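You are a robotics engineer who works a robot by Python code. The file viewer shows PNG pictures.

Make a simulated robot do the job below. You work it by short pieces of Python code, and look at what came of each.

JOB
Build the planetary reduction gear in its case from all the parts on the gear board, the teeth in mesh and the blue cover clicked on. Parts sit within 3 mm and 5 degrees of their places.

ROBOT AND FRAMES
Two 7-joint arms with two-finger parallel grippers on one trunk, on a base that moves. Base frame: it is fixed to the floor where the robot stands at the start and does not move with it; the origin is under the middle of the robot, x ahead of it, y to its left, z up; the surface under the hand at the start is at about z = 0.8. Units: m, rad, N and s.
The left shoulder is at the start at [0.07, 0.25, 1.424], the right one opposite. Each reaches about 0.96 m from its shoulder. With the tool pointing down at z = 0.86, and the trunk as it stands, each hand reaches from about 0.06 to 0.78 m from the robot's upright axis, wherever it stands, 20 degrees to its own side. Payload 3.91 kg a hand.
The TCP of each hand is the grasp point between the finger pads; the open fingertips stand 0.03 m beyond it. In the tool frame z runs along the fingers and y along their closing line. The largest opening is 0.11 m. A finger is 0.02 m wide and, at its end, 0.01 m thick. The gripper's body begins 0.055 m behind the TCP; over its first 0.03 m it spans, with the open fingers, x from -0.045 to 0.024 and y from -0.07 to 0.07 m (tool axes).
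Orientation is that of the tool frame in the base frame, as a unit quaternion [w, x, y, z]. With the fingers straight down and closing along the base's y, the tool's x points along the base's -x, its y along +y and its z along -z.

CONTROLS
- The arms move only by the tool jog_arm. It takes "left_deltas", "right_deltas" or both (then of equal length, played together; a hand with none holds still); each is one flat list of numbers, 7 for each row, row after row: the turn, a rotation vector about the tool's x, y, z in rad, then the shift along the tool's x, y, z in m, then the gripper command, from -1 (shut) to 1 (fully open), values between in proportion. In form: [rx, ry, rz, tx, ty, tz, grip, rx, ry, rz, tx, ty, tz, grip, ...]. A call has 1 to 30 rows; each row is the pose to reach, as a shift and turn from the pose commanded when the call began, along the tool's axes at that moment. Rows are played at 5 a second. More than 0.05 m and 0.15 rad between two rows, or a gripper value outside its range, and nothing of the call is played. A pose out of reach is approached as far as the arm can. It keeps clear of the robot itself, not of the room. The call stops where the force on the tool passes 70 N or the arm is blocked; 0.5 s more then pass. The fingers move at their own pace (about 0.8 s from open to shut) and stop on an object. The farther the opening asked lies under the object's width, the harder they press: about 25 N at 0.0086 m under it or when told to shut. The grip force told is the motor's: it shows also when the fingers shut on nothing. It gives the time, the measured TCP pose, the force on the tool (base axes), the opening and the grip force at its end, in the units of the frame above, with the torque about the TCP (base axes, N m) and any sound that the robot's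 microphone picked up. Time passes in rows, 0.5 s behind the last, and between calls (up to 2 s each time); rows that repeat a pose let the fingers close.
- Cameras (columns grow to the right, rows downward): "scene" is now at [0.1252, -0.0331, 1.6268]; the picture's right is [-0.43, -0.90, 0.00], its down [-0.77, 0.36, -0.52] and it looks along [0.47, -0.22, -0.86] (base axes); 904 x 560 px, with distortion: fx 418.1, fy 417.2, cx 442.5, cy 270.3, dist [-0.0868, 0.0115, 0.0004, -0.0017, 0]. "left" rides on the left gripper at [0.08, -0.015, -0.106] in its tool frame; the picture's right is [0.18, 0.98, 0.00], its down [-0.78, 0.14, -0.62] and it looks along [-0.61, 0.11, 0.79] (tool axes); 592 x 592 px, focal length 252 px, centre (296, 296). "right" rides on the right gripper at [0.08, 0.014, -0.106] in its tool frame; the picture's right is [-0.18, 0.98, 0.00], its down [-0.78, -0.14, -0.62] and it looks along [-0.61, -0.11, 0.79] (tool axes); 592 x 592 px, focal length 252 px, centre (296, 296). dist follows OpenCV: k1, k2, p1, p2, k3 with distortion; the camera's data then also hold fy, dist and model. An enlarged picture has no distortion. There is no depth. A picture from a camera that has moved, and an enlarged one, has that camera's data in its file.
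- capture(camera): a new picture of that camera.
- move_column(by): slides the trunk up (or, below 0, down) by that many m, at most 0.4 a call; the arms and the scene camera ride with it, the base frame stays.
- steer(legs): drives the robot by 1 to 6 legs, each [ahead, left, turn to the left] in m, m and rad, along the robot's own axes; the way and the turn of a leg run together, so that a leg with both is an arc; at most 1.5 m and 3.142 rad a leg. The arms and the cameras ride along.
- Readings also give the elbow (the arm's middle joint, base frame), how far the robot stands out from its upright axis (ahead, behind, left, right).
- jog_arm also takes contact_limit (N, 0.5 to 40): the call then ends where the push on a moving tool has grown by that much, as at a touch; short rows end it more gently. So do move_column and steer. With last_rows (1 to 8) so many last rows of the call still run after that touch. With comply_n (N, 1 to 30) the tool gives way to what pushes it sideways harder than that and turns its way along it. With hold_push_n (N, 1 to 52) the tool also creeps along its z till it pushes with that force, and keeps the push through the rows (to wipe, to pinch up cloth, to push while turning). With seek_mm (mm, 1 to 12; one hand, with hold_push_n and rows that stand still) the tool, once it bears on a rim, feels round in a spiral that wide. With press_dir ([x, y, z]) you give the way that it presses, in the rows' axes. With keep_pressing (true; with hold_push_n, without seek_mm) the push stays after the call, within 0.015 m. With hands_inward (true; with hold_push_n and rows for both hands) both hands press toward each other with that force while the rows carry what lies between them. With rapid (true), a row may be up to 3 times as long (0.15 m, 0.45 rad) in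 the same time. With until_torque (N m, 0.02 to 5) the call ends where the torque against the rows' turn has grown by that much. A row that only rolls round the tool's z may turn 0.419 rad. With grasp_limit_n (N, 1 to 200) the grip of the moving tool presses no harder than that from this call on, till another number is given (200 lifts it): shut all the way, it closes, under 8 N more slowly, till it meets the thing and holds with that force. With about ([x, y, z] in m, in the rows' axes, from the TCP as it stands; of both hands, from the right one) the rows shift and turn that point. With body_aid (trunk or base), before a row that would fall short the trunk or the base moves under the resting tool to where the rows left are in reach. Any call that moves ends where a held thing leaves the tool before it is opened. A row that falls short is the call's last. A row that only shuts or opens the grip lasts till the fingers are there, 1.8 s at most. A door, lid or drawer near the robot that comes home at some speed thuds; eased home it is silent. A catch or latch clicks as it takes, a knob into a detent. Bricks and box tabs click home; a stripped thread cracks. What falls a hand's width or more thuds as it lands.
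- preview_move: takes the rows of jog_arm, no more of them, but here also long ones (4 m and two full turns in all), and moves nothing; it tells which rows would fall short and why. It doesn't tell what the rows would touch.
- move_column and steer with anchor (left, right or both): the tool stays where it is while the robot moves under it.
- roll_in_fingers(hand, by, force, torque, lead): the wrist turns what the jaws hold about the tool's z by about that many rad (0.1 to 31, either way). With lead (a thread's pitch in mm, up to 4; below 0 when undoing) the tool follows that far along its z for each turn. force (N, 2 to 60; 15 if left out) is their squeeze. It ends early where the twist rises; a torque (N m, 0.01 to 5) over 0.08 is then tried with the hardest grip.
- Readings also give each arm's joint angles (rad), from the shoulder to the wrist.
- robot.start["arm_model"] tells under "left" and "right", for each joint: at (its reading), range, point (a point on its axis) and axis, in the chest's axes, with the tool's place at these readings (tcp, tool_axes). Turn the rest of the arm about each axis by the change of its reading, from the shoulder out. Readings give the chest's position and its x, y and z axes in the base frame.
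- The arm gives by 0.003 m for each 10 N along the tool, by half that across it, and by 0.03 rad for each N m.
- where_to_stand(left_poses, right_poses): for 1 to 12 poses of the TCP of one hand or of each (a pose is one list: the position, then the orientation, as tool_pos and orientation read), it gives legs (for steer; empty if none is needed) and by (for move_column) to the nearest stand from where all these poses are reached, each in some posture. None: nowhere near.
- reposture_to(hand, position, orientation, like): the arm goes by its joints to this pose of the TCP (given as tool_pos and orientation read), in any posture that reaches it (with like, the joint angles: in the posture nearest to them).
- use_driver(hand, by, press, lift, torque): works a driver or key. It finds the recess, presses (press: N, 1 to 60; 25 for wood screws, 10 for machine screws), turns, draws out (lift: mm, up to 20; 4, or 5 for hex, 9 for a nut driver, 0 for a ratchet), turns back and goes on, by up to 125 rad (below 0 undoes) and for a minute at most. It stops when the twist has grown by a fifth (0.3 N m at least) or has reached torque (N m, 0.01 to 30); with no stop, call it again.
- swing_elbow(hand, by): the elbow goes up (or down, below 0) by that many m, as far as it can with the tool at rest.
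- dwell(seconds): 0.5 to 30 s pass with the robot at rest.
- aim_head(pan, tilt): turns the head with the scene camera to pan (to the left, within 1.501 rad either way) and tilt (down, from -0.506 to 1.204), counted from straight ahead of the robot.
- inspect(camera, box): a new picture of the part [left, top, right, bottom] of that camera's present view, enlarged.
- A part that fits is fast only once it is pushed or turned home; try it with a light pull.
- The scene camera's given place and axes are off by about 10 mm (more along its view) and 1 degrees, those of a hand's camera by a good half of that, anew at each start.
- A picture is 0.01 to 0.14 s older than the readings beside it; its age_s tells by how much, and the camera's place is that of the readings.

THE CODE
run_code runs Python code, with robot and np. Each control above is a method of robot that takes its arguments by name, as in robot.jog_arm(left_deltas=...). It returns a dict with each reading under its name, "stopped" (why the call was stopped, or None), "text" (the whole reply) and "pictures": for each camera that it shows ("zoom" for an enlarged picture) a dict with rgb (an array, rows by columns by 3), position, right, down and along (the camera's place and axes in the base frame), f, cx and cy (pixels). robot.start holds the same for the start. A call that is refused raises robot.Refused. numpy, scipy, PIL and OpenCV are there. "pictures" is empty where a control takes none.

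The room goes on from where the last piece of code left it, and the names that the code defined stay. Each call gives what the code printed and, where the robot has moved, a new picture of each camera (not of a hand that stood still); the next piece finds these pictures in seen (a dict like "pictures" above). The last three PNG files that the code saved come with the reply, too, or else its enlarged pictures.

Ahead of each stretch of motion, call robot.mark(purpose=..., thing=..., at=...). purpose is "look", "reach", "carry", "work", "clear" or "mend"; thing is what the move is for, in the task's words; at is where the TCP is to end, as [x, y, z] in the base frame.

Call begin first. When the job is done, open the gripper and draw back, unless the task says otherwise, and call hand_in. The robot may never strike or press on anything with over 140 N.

Request:
begin()

```text
The code runs in /workdir/runs/start0.
clock: 0.0
left_tool_pos: [0.6755, 0.2415, 1.1353]
left_orientation: [0.0, 0.0, 1.0, -0.001]
left_wrist_force: [0.2, -0.1, -1.0]
left_moment: [0.0, -0.01, 0.03]
left_grip_width: 0.1099
left_grip_force: 0.1
left_joint angles: [1.096, 0.602, -1.056, 1.431, 1.15, -1.728, 0.695]
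left_elbow: [0.3769, 0.4623, 1.2798]
right_tool_pos: [0.4972, -0.2942, 1.1553]
right_orientation: [-0.001, 0.0, 1.0, 0.0]
right_wrist_force: [-0.8, -0.1, -0.4]
right_moment: [0.0, 0.0, -0.01]
right_grip_width: 0.1101
right_grip_force: 0.1
right_joint angles: [0.778, 0.934, -0.805, 2.059, -1.932, 1.838, -2.241]
right_elbow: [0.2533, -0.5639, 1.2538]
trunk travel left (down, up): [-0.859, 0.081]
robot x, y, heading: [0.0005, -0.0031, 0.003]
stands out: [0.73, 0.29, 0.549, 0.649]
chest position: [0.0043, 0.0007, 1.4239]
chest axes: [[1.0, 0.0, -0.0039], [0.0, 1.0, 0.0004], [0.0039, -0.0004, 1.0]]
head pan, tilt: [-0.442, 1.023]
at 0 s; pictures: scene, right, left
```

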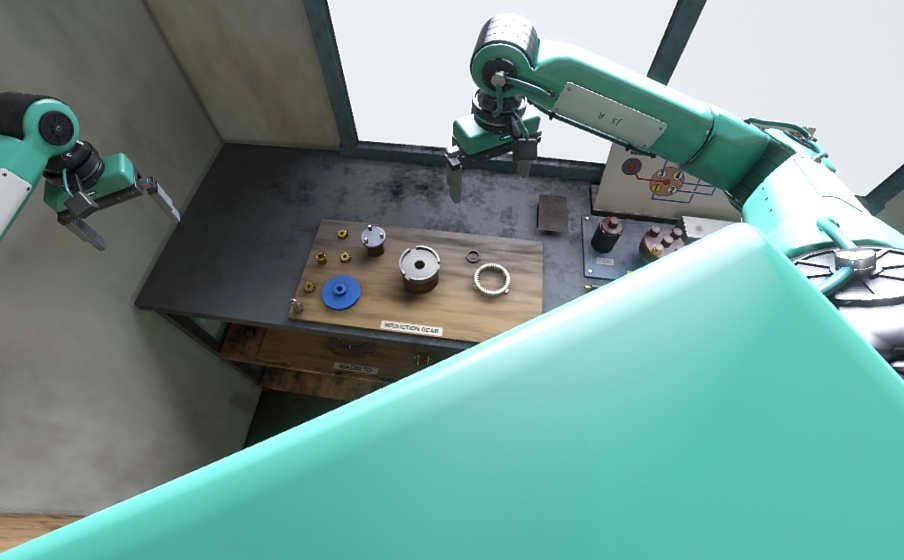

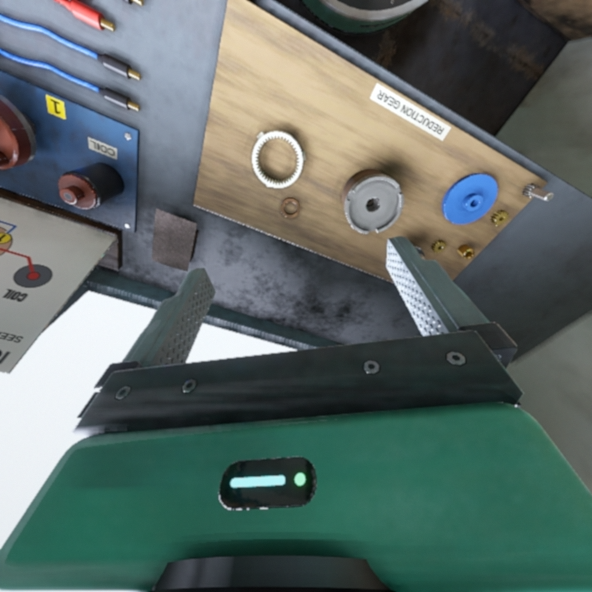

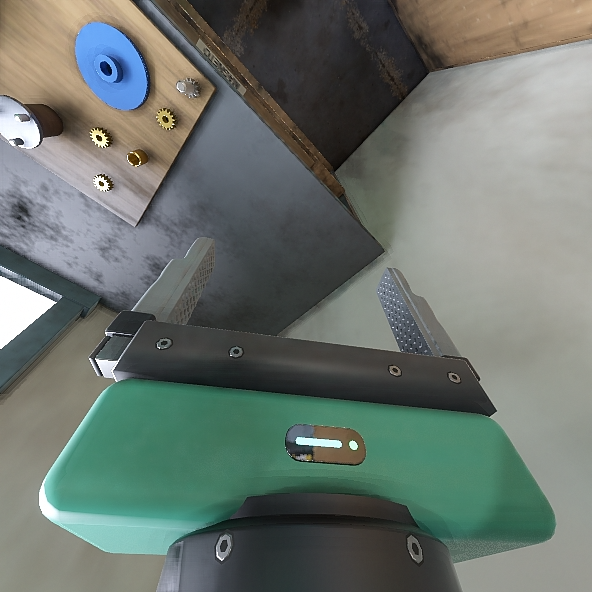

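```python
print(robot.start.keys())
for k,v in robot.start['pictures'].items():
    print(k,{a:b for a,b in v.items() if a!='rgb'})
from PIL import Image
r=robot.inspect(camera='scene',box=[280,200,560,350])
print(r['text'])
r1=robot.inspect(camera='scene',box=[285,215,400,325])
r2=robot.inspect(camera='scene',box=[390,225,520,310])
print(robot.start['arm_model'])
```

```text
dict_keys(['stopped', 'text', 'clock', 'left_tool_pos', 'left_orientation', 'left_wrist_force', 'left_moment', 'left_grip_width', 'left_grip_force', 'left_joint angles', 'left_elbow', 'right_tool_pos', 'right_orientation', 'right_wrist_force', 'right_moment', 'right_grip_width', 'right_grip_force', 'right_joint angles', 'right_elbow', 'trunk travel left (down, up)', 'robot x, y, heading', 'stands out', 'chest position', 'chest axes', 'head pan, tilt', 'pictures', 'arm_model'])
scene {'position': array([ 0.1252, -0.0331,  1.6268]), 'right': array([-0.4266, -0.9044,  0.0013]), 'down': array([-0.774 ,  0.3643, -0.5179]), 'along': array([ 0.4679, -0.222 , -0.8554]), 'f': 418.1, 'cx': 442.5, 'cy': 270.3, 'fy': 417.2, 'dist': array([-0.0868,  0.0115,  0.0004, -0.0017,  0.    ]), 'model': 'radial', 'age_s': 0.035}
right {'position': array([ 0.4182, -0.281 ,  1.2617]), 'right': array([1.779e-01, 9.841e-01, 1.000e-04]), 'down': array([ 0.7776, -0.1406,  0.6128]), 'along': array([ 0.603 , -0.109 , -0.7903]), 'f': 251.6, 'cx': 296.0, 'cy': 296.0, 'age_s': 0.028}
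left {'position': array([0.5948, 0.2273, 1.242 ]), 'right': array([-1.790e-01,  9.838e-01,  2.000e-04]), 'down': array([0.7769, 0.1413, 0.6136]), 'along': array([ 0.6036,  0.11  , -0.7897]), 'f': 251.6, 'cx': 296.0, 'cy': 296.0, 'age_s': 0.028}
3.19 times; it has an f, cx and cy of its own
{'left': {'at': [1.09624, 0.60231, -1.0554, 1.43187, 1.14947, -1.72857, 0.69482], 'range': [[-1.15192, 2.96706], [-0.40143, 2.56563], [-2.56563, 2.56563], [0.03491, 2.51327], [-2.86234, 2.86234], [-2.00713, 2.00713], [-3.00197, 3.00197]], 'point': [[0.0644, 0.1749, 0.0005], [0.0644, 0.2505, 0.0005], [0.1526, 0.3185, -0.0444], [0.3714, 0.4627, -0.1448], [0.4739, 0.4012, -0.1336], [0.6647, 0.2423, -0.0928], [0.665, 0.2422, -0.1478]], 'axis': [[0.0, -1.0, 0.0004], [0.4535, 0.0003, 0.8912], [-0.7344, -0.5664, 0.3739], [-0.1458, -0.4064, -0.902], [-0.7582, 0.6316, -0.1621], [-0.6396, -0.7687, -0.0037], [-0.0062, 0.0003, 1.0]], 'slides': [False, False, False, False, False, False, False], 'tcp': [0.6659, 0.2422, -0.2828], 'tool_axes': [[-1.0, -0.0008, -0.0062], [-0.0008, 1.0, -0.0003], [0.0062, -0.0003, -1.0]]}, 'right': {'at': [0.77824, 0.93427, -0.80372, 2.06036, -1.93138, 1.83731, -2.2417], 'range': [[-1.15192, 2.96706], [-0.40143, 2.56563], [-2.56563, 2.56563], [0.03491, 2.51327], [-2.86234, 2.86234], [-2.00713, 2.00713], [-3.00197, 3.00197]], 'point': [[0.0644, -0.1739, 0.0007], [0.0644, -0.2495, 0.0007], [0.1147, -0.346, -0.0499], [0.25, -0.5626, -0.1663], [0.3366, -0.4833, -0.1414], [0.487, -0.2931, -0.0742], [0.4874, -0.2931, -0.1292]], 'axis': [[0.0, -1.0, 0.0004], [-0.7094, -0.0003, -0.7048], [0.419, -0.8043, -0.4214], [0.1175, -0.4122, 0.9035], [0.5976, 0.756, 0.2672], [-0.7836, 0.6213, -0.0052], [0.0066, -0.0001, -1.0]], 'slides': [False, False, False, False, False, False, False],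 'tcp': [0.4882, -0.2931, -0.2642], 'tool_axes': [[-1.0, -0.0005, -0.0066], [-0.0005, 1.0, -0.0001], [0.0066, -0.0001, -1.0]]}}
at 0 s; pictures: 002_zoom.png, 003_zoom.png, 004_zoom.png
```

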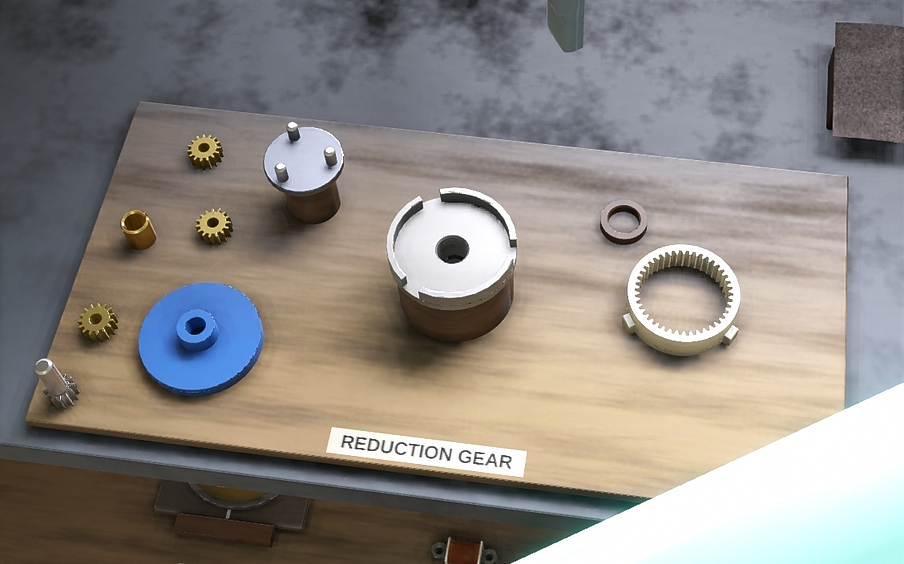

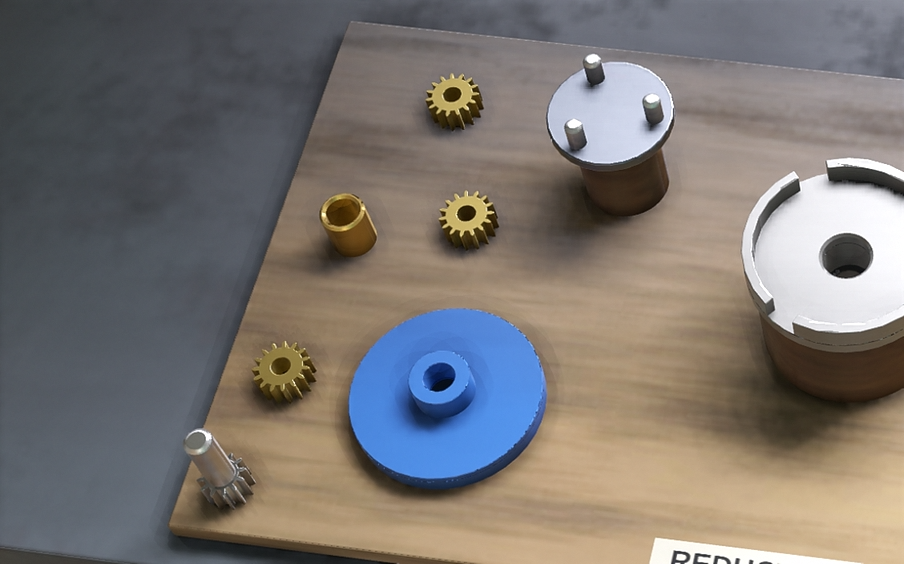

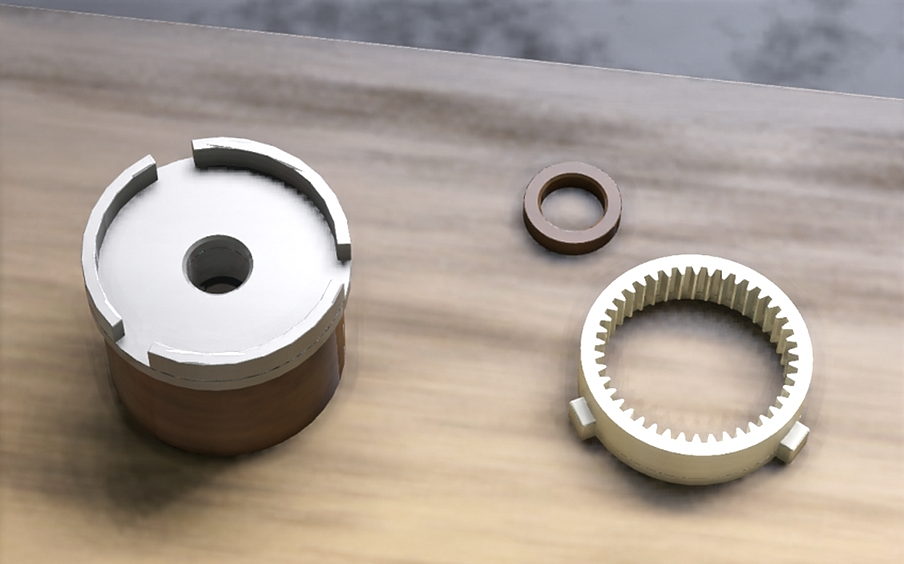

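```python
Z={}
Z['s_all']=r['pictures']['zoom'];Z['s_left']=r1['pictures']['zoom'];Z['s_right']=r2['pictures']['zoom']
Z['l_a']=robot.inspect(camera='left',box=[0,10,220,230])['pictures']['zoom']
Z['r_a']=robot.inspect(camera='right',box=[230,110,410,290])['pictures']['zoom']
Z['r_b']=robot.inspect(camera='right',box=[400,140,560,300])['pictures']['zoom']
for k,v in Z.items(): print(k,v['rgb'].shape,{a:b for a,b in v.items() if a!='rgb'})
```

```text
s_all (564, 904, 3) {'position': array([ 0.1252, -0.0331,  1.6268]), 'right': array([-0.4266, -0.9044,  0.0013]), 'down': array([-0.774 ,  0.3643, -0.5179]), 'along': array([ 0.4679, -0.222 , -0.8554]), 'f': 1332.1, 'cx': 525.2, 'cy': 266.9, 'age_s': 0.035}
s_left (564, 904, 3) {'position': array([ 0.1252, -0.0331,  1.6268]), 'right': array([-0.4266, -0.9044,  0.0013]), 'down': array([-0.774 ,  0.3643, -0.5179]), 'along': array([ 0.4679, -0.222 , -0.8554]), 'f': 2113.5, 'cx': 962.2, 'cy': 283.7, 'age_s': 0.035}
s_right (564, 904, 3) {'position': array([ 0.1252, -0.0331,  1.6268]), 'right': array([-0.4266, -0.9044,  0.0013]), 'down': array([-0.774 ,  0.3643, -0.5179]), 'along': array([ 0.4679, -0.222 , -0.8554]), 'f': 2755.0, 'cx': 368.6, 'cy': 300.8, 'age_s': 0.035}
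l_a (592, 592, 3) {'position': array([0.5948, 0.2273, 1.242 ]), 'right': array([-1.790e-01,  9.838e-01,  2.000e-04]), 'down': array([0.7769, 0.1413, 0.6136]), 'along': array([ 0.6036,  0.11  , -0.7897]), 'f': 676.9, 'cx': 796.5, 'cy': 769.6, 'age_s': 0.028}
r_a (592, 592, 3) {'position': array([ 0.4182, -0.281 ,  1.2617]), 'right': array([1.779e-01, 9.841e-01, 1.000e-04]), 'down': array([ 0.7776, -0.1406,  0.6128]), 'along': array([ 0.603 , -0.109 , -0.7903]), 'f': 827.3, 'cx': 217.1, 'cy': 611.7, 'age_s': 0.028}
r_b (592, 592, 3) {'position': array([ 0.4182, -0.281 ,  1.2617]), 'right': array([1.779e-01, 9.841e-01, 1.000e-04]), 'down': array([ 0.7776, -0.1406,  0.6128]), 'along': array([ 0.603 , -0.109 , -0.7903]), 'f': 930.8, 'cx': -384.8, 'cy': 577.2, 'age_s': 0.028}
at 0 s; pictures: 005_zoom.png, 006_zoom.png, 007_zoom.png
```

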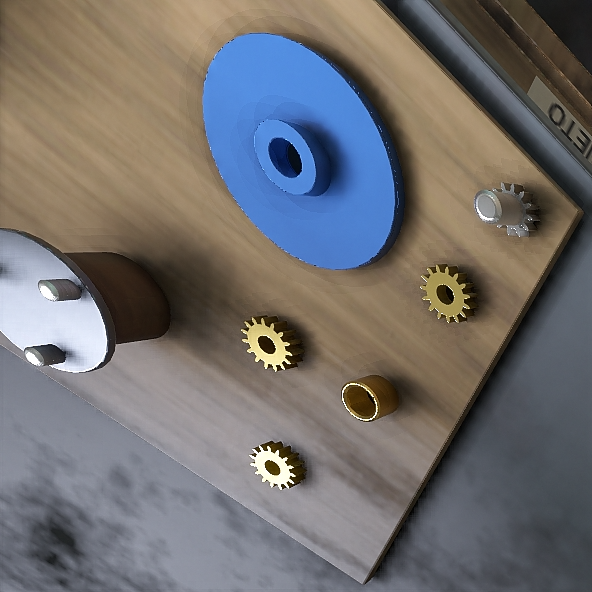

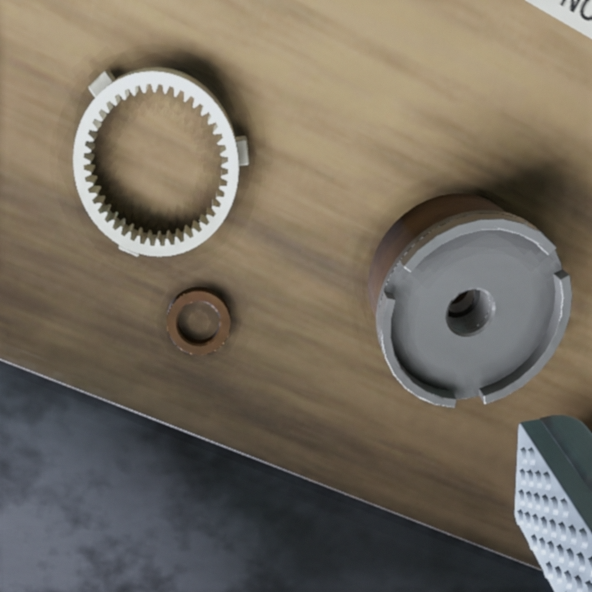

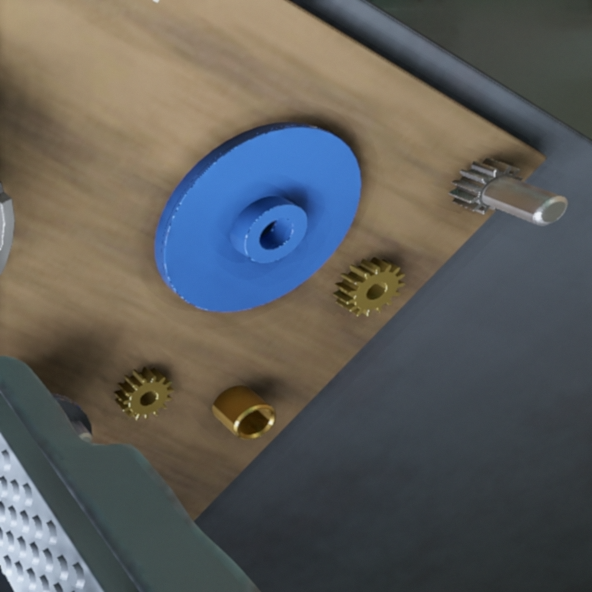

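```python
import cv2, scipy
from scipy.spatial.transform import Rotation as Rot
from scipy.optimize import least_squares
def ray(p,u,v):
    if 'dist' in p and p.get('dist') is not None:
        K=np.array([[p['f'],0,p['cx']],[0,p.get('fy',p['f']),p['cy']],[0,0,1]])
        x,y=cv2.undistortPoints(np.array([[[u,v]]],float),K,np.array(p['dist']))[0,0]
    else:
        x=(u-p['cx'])/p['f'];y=(v-p['cy'])/p['f']
    d=x*np.array(p['right'])+y*np.array(p['down'])+np.array(p['along'])
    return np.array(p['position']),d/np.linalg.norm(d)
def onz(p,u,v,z):
    o,d=ray(p,u,v);return o+d*(z-o[2])/d[2]
def tri(obs):
    A=np.zeros((3,3));b=np.zeros(3);R=[]
    for p,u,v in obs:
        o,d=ray(p,u,v);M=np.eye(3)-np.outer(d,d);A+=M;b+=M@o;R.append((o,M))
    X=np.linalg.solve(A,b)
    return X,[round(1000*np.linalg.norm(M@(X-o)),1) for o,M in R]
def proj(p,X):
    d=np.asarray(X)-p['position']
    z=d@p['along']
    return np.stack([p['cx']+p['f']*(d@p['right'])/z,p['cy']+p['f']*(d@p['down'])/z],-1)
np.set_printoptions(precision=4,suppress=True,linewidth=150)
sl,sr,la,ra,rb=Z['s_left'],Z['s_right'],Z['l_a'],Z['r_a'],Z['r_b']
O={'pl1':[(sl,453,94),(la,273,467)],
'pl2':[(sl,466,212),(la,266,344),(rb,149,398)],
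'pl3':[(sl,281,365),(la,445,293),(rb,376,291)],
'bush':[(sl,343,211),(la,360,401),(rb,254,421)],
'sun':[(sl,198,441),(la,486,207),(rb,551,210)],
'cover':[(sl,439,377),(la,285,157),(rb,276,234)],
'corner_nearleft':[(sl,170,527),(la,581,209),(rb,545,156)],
'corner_farleft':[(sl,351,22),(la,364,582)],
'case':[(sr,217,263),(ra,470,312)],
'washer':[(sr,572,202),(ra,198,322)],
'ring':[(sr,697,354),(ra,156,163)],
'pinA':[(sl,574,127),(la,47,290)],
'pinB':[(sl,592,62),(la,33,356)],
}
for k,o in O.items(): print(k,*tri(o))
Z['s1']=robot.inspect(camera='scene',box=[390,235,450,300])['pictures']['zoom']
Z['s2']=robot.inspect(camera='scene',box=[345,215,405,265])['pictures']['zoom']
Z['s3']=robot.inspect(camera='scene',box=[285,270,365,320])['pictures']['zoom']
```

```text
pl1 [ 0.7604 -0.0665  0.8133] [np.float64(7.4), np.float64(7.4)]
pl2 [ 0.6901 -0.0482  0.8201] [np.float64(8.4), np.float64(6.1), np.float64(2.5)]
pl3 [0.6488 0.0496 0.8218] [np.float64(7.6), np.float64(5.7), np.float64(2.2)]
bush [0.7065 0.0017 0.8314] [np.float64(8.1), np.float64(6.0), np.float64(2.4)]
sun [0.6078 0.0862 0.8553] [np.float64(6.7), np.float64(4.5), np.float64(2.8)]
cover [ 0.6078 -0.0109  0.8313] [np.float64(7.7), np.float64(5.4), np.float64(2.7)]
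corner_nearleft [0.6021 0.1151 0.8091] [np.float64(7.4), np.float64(5.5), np.float64(2.5)]
corner_farleft [ 0.8343 -0.0357  0.7993] [np.float64(7.6), np.float64(7.6)]
case [ 0.561  -0.1891  0.8848] [np.float64(3.0), np.float64(3.0)]
washer [ 0.5527 -0.3133  0.8531] [np.float64(2.0), np.float64(2.0)]
ring [ 0.478  -0.3175  0.8663] [np.float64(0.9), np.float64(0.9)]
pinA [ 0.6763 -0.1063  0.8708] [np.float64(6.7), np.float64(6.7)]
pinB [ 0.7062 -0.1258  0.8704] [np.float64(6.8), np.float64(6.8)]
at 0 s; pictures: 008_zoom.png, 009_zoom.png, 010_zoom.png
```

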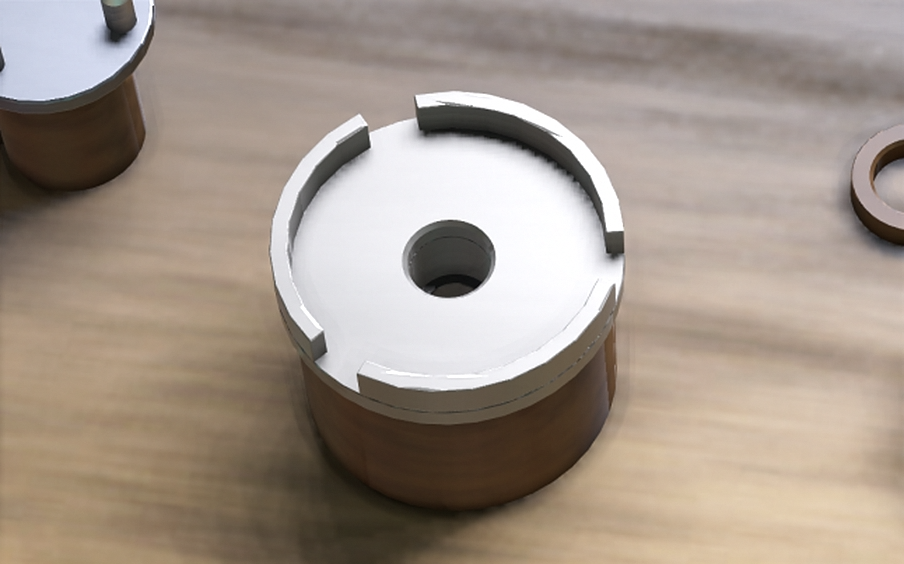

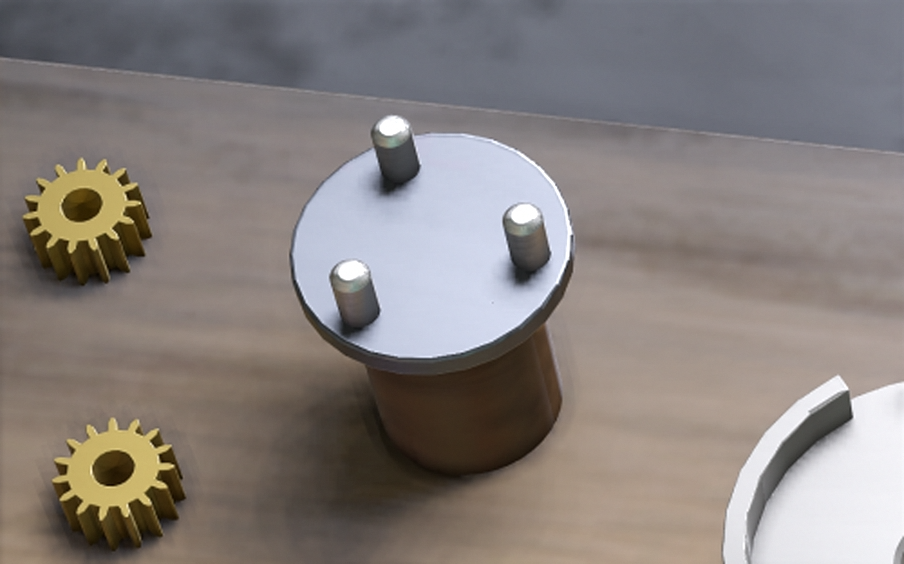

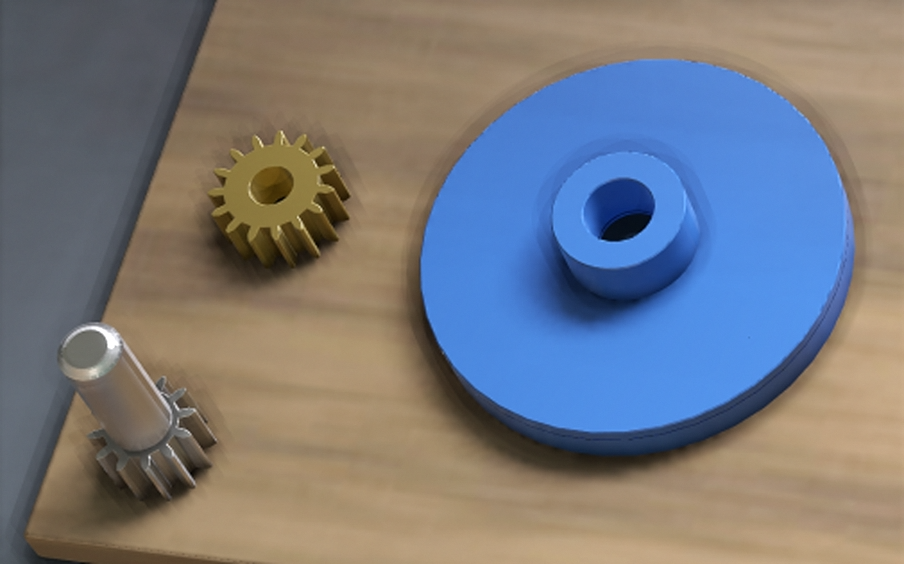

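```python
S0=robot.start['pictures']
sa=Z['s_all']
for n,(u,v) in dict(fl=(140,101),fr=(848,176),nl=(27,421),nm=(660,494)).items(): print(n,onz(sa,u,v,0.812))
print('table edge',onz(S0['scene'],135,303,0.8),onz(S0['scene'],440,347,0.8))
for z in (0.1,0.2,0.3): print('base front',[onz(S0['right'],u,v,z) for u,v in [(305,3),(365,32),(428,3)]])
print('coil',tri([(S0['scene'],612,222),(S0['right'],72,193)]))
q=[0,0,1,0]
def qdown(yaw):
    # tool pointing down; yaw=0: tool x along -X
    R=Rot.from_euler('z',yaw)*Rot.from_quat([0,1,0,0])
    x,y,z,w=R.as_quat();return [w,x,y,z]
ps=[[0.76,-0.067,0.845],[0.608,0.086,0.87],[0.57,-0.195,0.90],[0.49,-0.34,0.845],[0.575,-0.335,0.845],[0.57,-0.195,0.97]]
print(robot.where_to_stand(left_poses=[p+qdown(-0.5) for p in ps])['text'])
```

```text
fl [ 0.8333 -0.0391  0.812 ]
fr [ 0.54   -0.4963  0.812 ]
nl [0.6038 0.1078 0.812 ]
nm [ 0.378  -0.2502  0.812 ]
table edge [0.7992 0.43   0.8   ] [ 0.4102 -0.1631  0.8   ]
base front [array([ 0.1894, -0.2115,  0.1   ]), array([ 0.2852, -0.031 ,  0.1   ]), array([0.2566, 0.1601, 0.1   ])]
base front [array([ 0.2091, -0.2175,  0.2   ]), array([ 0.2966, -0.0525,  0.2   ]), array([0.2705, 0.1221, 0.2   ])]
base front [array([ 0.2288, -0.2235,  0.3   ]), array([ 0.3081, -0.0741,  0.3   ]), array([0.2844, 0.0842, 0.3   ])]
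coil (array([ 0.4607, -0.5893,  0.925 ]), [np.float64(6.4), np.float64(6.4)])
legs: [[0.075, -0.075, 0.0], [0.0, 0.0, -0.262]]
by: -0.3
at 0 s; pictures: scene
```

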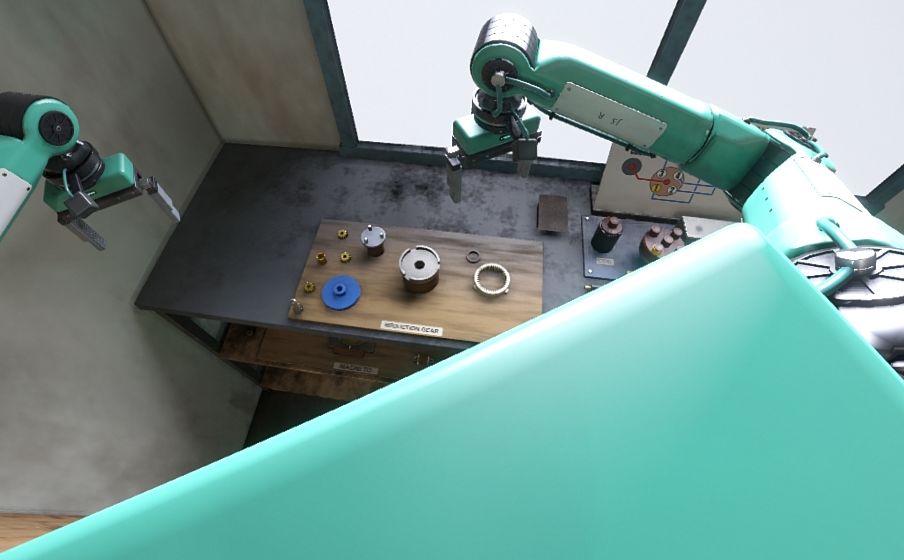

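```python
import pickle,os
def projfull(p,X):
    d=np.asarray(X,float)-p['position']
    z=d@p['along'];x=(d@p['right'])/z;y=(d@p['down'])/z
    if p.get('dist') is not None:
        k1,k2,p1,p2,k3=p['dist'];r2=x*x+y*y;s=1+k1*r2+k2*r2*r2
        x,y=x*s+2*p1*x*y+p2*(r2+2*x*x),y*s+p1*(r2+2*y*y)+2*p2*x*y
    return np.stack([p['cx']+p['f']*x,p['cy']+p.get('fy',p['f'])*y],-1)
PIC={}
def zoom(name,cam,uv,w=None,h=None):
    W,H=(904,560) if cam=='scene' else (592,592)
    if w is None: w=150 if cam=='scene' else 98
    if h is None: h=int(round(w*H/W))
    l=int(np.clip(round(uv[0]-w/2),0,W-w));t=int(np.clip(round(uv[1]-h/2),0,H-h))
    r=robot.inspect(camera=cam,box=[l,t,l+w,t+h])
    p=dict(r['pictures']['zoom']);p['cam']=cam;PIC[name]=p
    return p
def save(img,name='out.png'):
    Image.fromarray(np.ascontiguousarray(img).astype(np.uint8)).save(name)
for n,uv in dict(pl=(118,158),sun=(172,103),cov=(110,66),car=(40,122)).items(): zoom('0L_'+n,'left',uv)
for n,uv in dict(case=(372,202),ring=(280,172),cov=(478,205),sun=(515,205),pl=(455,245)).items(): zoom('0R_'+n,'right',uv)
for n,uv in dict(a=(340,262),b=(330,290),c=(450,268)).items(): zoom('0S_'+n,'scene',uv)
save(np.hstack([PIC['0L_pl']['rgb'],PIC['0L_sun']['rgb']]),'a.png')
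save(np.hstack([PIC['0R_case']['rgb'],PIC['0R_ring']['rgb']]),'b.png')
print({k:(v['rgb'].shape,v['f']) for k,v in PIC.items()})
```

```text
{'0L_pl': ((592, 592, 3), 1519.6), '0L_sun': ((592, 592, 3), 1519.6), '0L_cov': ((592, 592, 3), 1519.6), '0L_car': ((592, 592, 3), 1519.6), '0R_case': ((592, 592, 3), 1519.6), '0R_ring': ((592, 592, 3), 1519.6), '0R_cov': ((592, 592, 3), 1519.6), '0R_sun': ((592, 592, 3), 1519.6), '0R_pl': ((592, 592, 3), 1519.6), '0S_a': ((564, 904, 3), 2474.8), '0S_b': ((564, 904, 3), 2465.4), '0S_c': ((564, 904, 3), 2508.3)}
at 0 s; pictures: a.png, b.png
```

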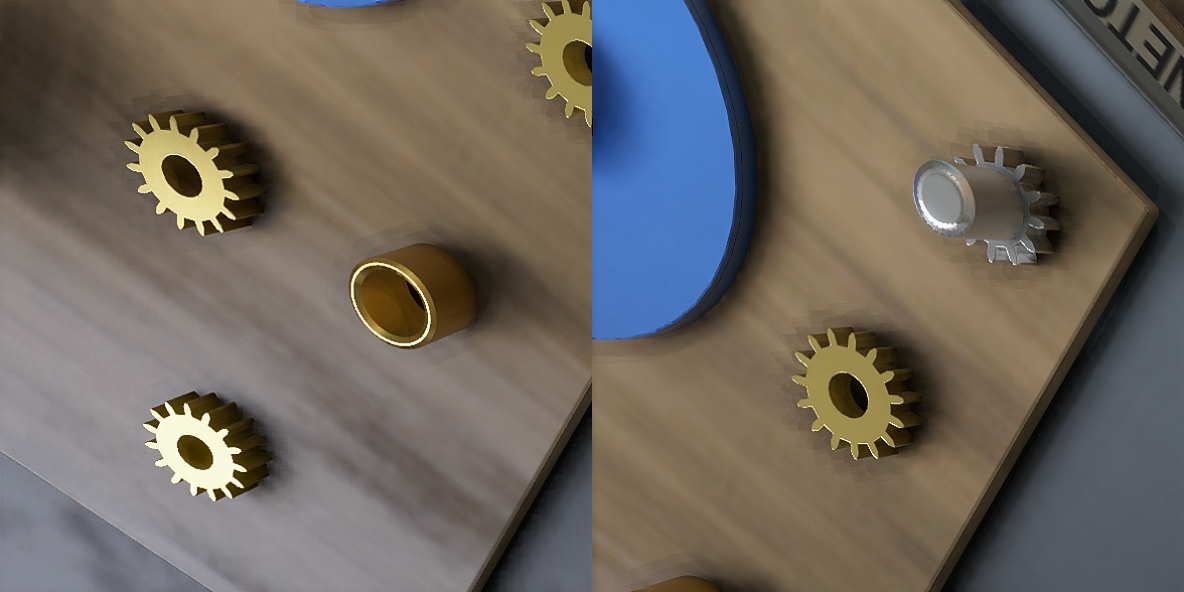

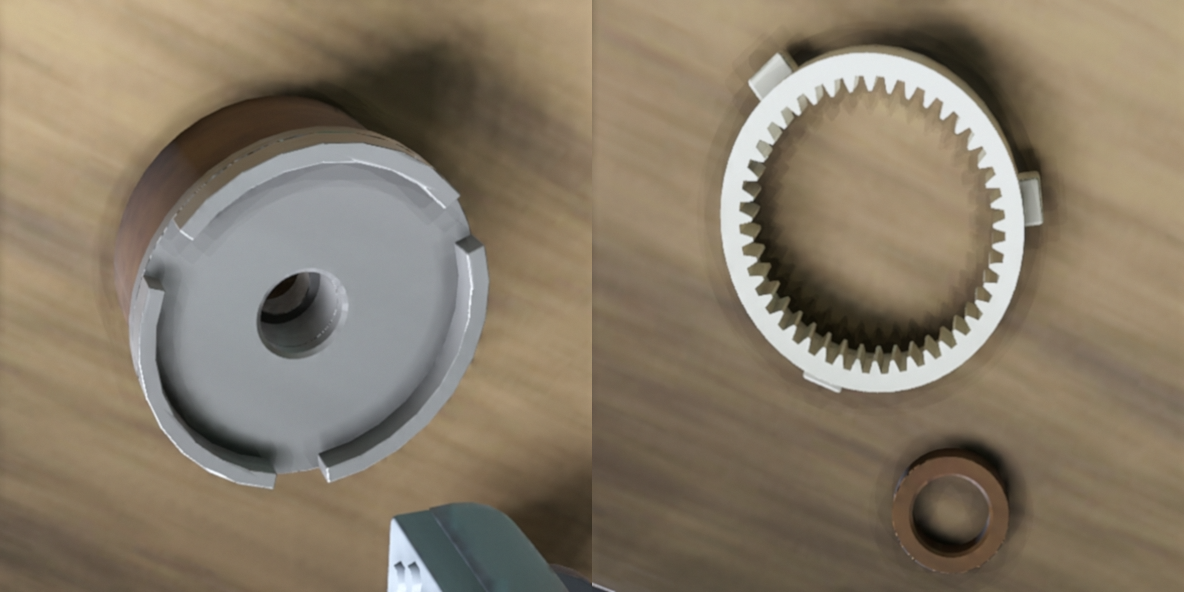

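```python
robot.mark(purpose='reach',thing='bush on the gear board',at=[0.76,-0.11,1.13])
r=robot.steer(legs=[[0.04,0.07,-0.57]])
print(r['text'])
P_after_steer=r['pictures']
r=robot.aim_head(pan=0.12,tilt=0.95)
print(r['text'])
LAST=r
```

```text
clock: 2.0
left_tool_pos: [0.7569, -0.1046, 1.1365]
left_orientation: [-0.001, 0.28, 0.96, 0.002]
left_wrist_force: [-0.6, -0.5, 0.2]
left_moment: [-0.01, -0.01, 0.01]
left_grip_width: 0.1099
left_grip_force: 0.0
left_joint angles: [1.096, 0.602, -1.056, 1.431, 1.15, -1.731, 0.695]
left_elbow: [0.6219, 0.2417, 1.2773]
right_tool_pos: [0.3195, -0.4617, 1.1557]
right_orientation: [0.0, 0.279, 0.96, 0.001]
right_wrist_force: [0.2, 0.1, 0.3]
right_moment: [-0.01, -0.03, -0.01]
right_grip_width: 0.1101
right_grip_force: 0.1
right_joint angles: [0.778, 0.934, -0.803, 2.059, -1.93, 1.838, -2.243]
right_elbow: [-0.0294, -0.5595, 1.2579]
trunk travel left (down, up): [-0.859, 0.081]
robot x, y, heading: [0.0584, 0.0523, -0.57]
stands out: [0.73, 0.29, 0.549, 0.649]
chest position: [0.0634, 0.052, 1.4247]
chest axes: [[0.8426, -0.5385, -0.0041], [0.5385, 0.8426, 0.0], [0.0035, -0.0022, 1.0]]
head pan, tilt: [-0.442, 1.023]
clock: 3.3
left_tool_pos: [0.7567, -0.1044, 1.1367]
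left_orientation: [-0.001, 0.28, 0.96, 0.001]
left_wrist_force: [0.5, -0.3, 0.0]
left_moment: [-0.01, -0.02, 0.0]
left_grip_width: 0.1099
left_grip_force: 0.1
left_joint angles: [1.096, 0.602, -1.056, 1.431, 1.15, -1.73, 0.695]
left_elbow: [0.6254, 0.2426, 1.2796]
right_tool_pos: [0.3197, -0.4619, 1.1557]
right_orientation: [0.0, 0.279, 0.96, 0.001]
right_wrist_force: [0.0, 0.7, -0.3]
right_moment: [-0.01, -0.03, 0.0]
right_grip_width: 0.1101
right_grip_force: 0.1
right_joint angles: [0.778, 0.934, -0.805, 2.059, -1.93, 1.838, -2.243]
right_elbow: [-0.0306, -0.5545, 1.2549]
trunk travel left (down, up): [-0.859, 0.081]
robot x, y, heading: [0.0583, 0.0522, -0.569]
stands out: [0.73, 0.29, 0.548, 0.649]
chest position: [0.0629, 0.0517, 1.4247]
chest axes: [[0.8431, -0.5377, -0.0039], [0.5377, 0.8431, 0.0004], [0.0031, -0.0024, 1.0]]
head pan, tilt: [0.119, 0.949]
at 3 s; pictures: scene, right, left
```

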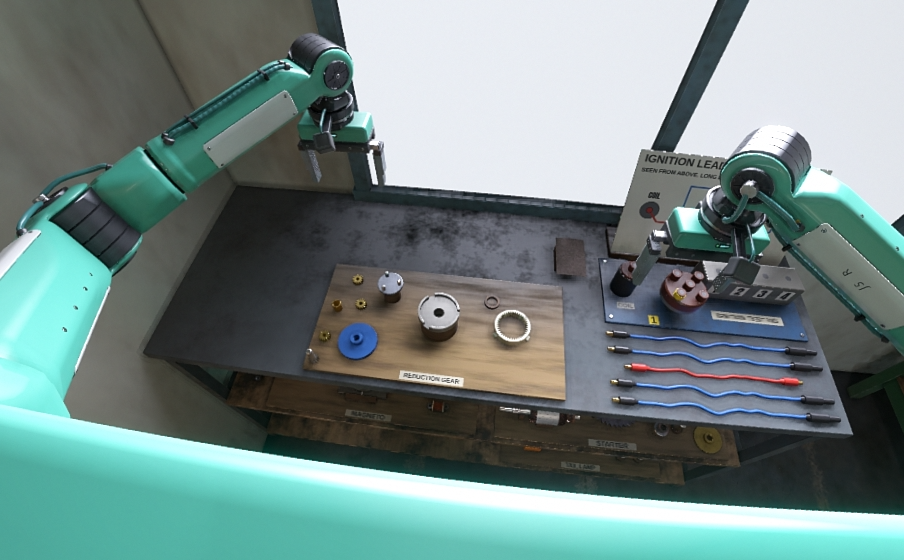

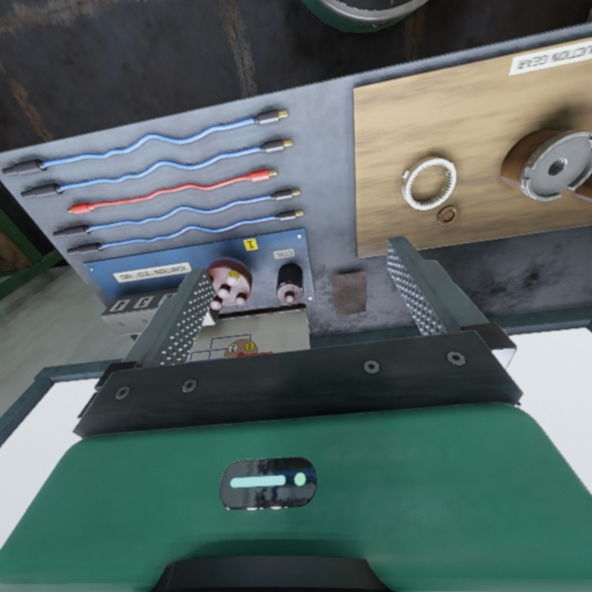

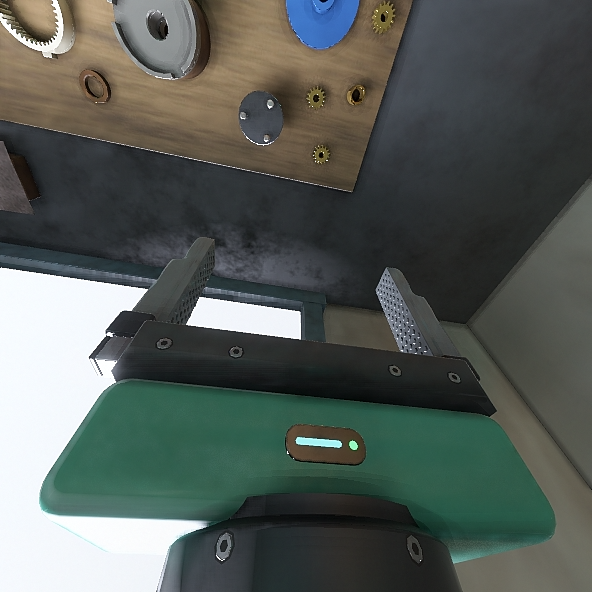

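```python
W=dict(pl1=[0.7604,-0.0665,0.82],pl2=[0.6901,-0.0482,0.82],pl3=[0.6488,0.0496,0.82],bush=[0.7065,0.0017,0.825],sun=[0.6078,0.0862,0.84],cover=[0.6078,-0.0109,0.825],case=[0.572,-0.195,0.865],washer=[0.575,-0.33,0.815],ring=[0.495,-0.335,0.83],car=[0.676,-0.128,0.86])
def snap(tag,cam,names,w=None):
    p=robot.capture(camera=cam)['pictures'][cam];p=dict(p);p['cam']=cam;PIC[tag+'_full']=p
    Wd,H=(904,560) if cam=='scene' else (592,592)
    out=[]
    for n in names:
        X=W[n] if isinstance(n,str) else n[1]
        nm=n if isinstance(n,str) else n[0]
        if (np.array(X)-p['position'])@p['along']<0.02: continue
        uv=projfull(p,X)
        if 0<uv[0]<Wd and 0<uv[1]<H:
            ww=w.get(nm) if isinstance(w,dict) else w
            zoom(tag+'_'+nm,cam,uv,ww);out.append(tag+'_'+nm)
    return out
def mosaic(names,name='m.png',cols=3,scale=1.0,imgs=None):
    ims=imgs if imgs is not None else [PIC[n]['rgb'] for n in names]
    h=max(i.shape[0] for i in ims);w=max(i.shape[1] for i in ims)
    rows=(len(ims)+cols-1)//cols
    M=np.zeros((rows*h,min(cols,len(ims))*w,3),np.uint8)
    for k,i in enumerate(ims):
        i=i.copy()
        if names: cv2.putText(i,names[k],(5,18),cv2.FONT_HERSHEY_SIMPLEX,0.6,(255,0,0),1)
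        M[(k//cols)*h:(k//cols)*h+i.shape[0],(k%cols)*w:(k%cols)*w+i.shape[1]]=i
    if scale!=1: M=cv2.resize(M,None,fx=scale,fy=scale,interpolation=cv2.INTER_AREA)
    save(M,name)
a=snap('1L','left',['pl1','bush','pl3','cover','car','case','washer','ring'],w={'case':120})
b=snap('1R','right',['ring','case'])
c=snap('1S','scene',['bush','cover','case','ring'])
mosaic(a,'a.png',cols=4,scale=0.75);mosaic(b,'b.png');mosaic(c,'c.png',cols=2)
robot.mark(purpose='reach',thing='bush on the gear board',at=[0.757,-0.104,1.02])
r=robot.move_column(by=-0.12);LAST=r
print(r['text'])
```

```text
clock: 5.4
left_tool_pos: [0.7564, -0.1047, 1.0181]
left_orientation: [-0.001, 0.28, 0.96, 0.001]
left_wrist_force: [1.3, -0.1, -0.7]
left_moment: [0.01, 0.02, -0.02]
left_grip_width: 0.1099
left_grip_force: 0.1
left_joint angles: [1.098, 0.602, -1.058, 1.429, 1.15, -1.728, 0.695]
left_elbow: [0.627, 0.2435, 1.1611]
right_tool_pos: [0.3198, -0.4604, 1.0352]
right_orientation: [0.0, 0.279, 0.96, 0.001]
right_wrist_force: [-0.3, 0.6, 0.0]
right_moment: [0.01, 0.01, -0.01]
right_grip_width: 0.1101
right_grip_force: 0.2
right_joint angles: [0.778, 0.934, -0.803, 2.058, -1.932, 1.838, -2.244]
right_elbow: [-0.0277, -0.5586, 1.1395]
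trunk travel left (down, up): [-0.739, 0.201]
robot x, y, heading: [0.0583, 0.0522, -0.569]
stands out: [0.73, 0.29, 0.548, 0.649]
chest position: [0.062, 0.0531, 1.3048]
chest axes: [[0.8431, -0.5377, -0.0036], [0.5377, 0.8431, 0.0004], [0.0029, -0.0022, 1.0]]
head pan, tilt: [0.119, 0.949]
at 5 s; pictures: scene, right, left, a.png, b.png, c.png
```

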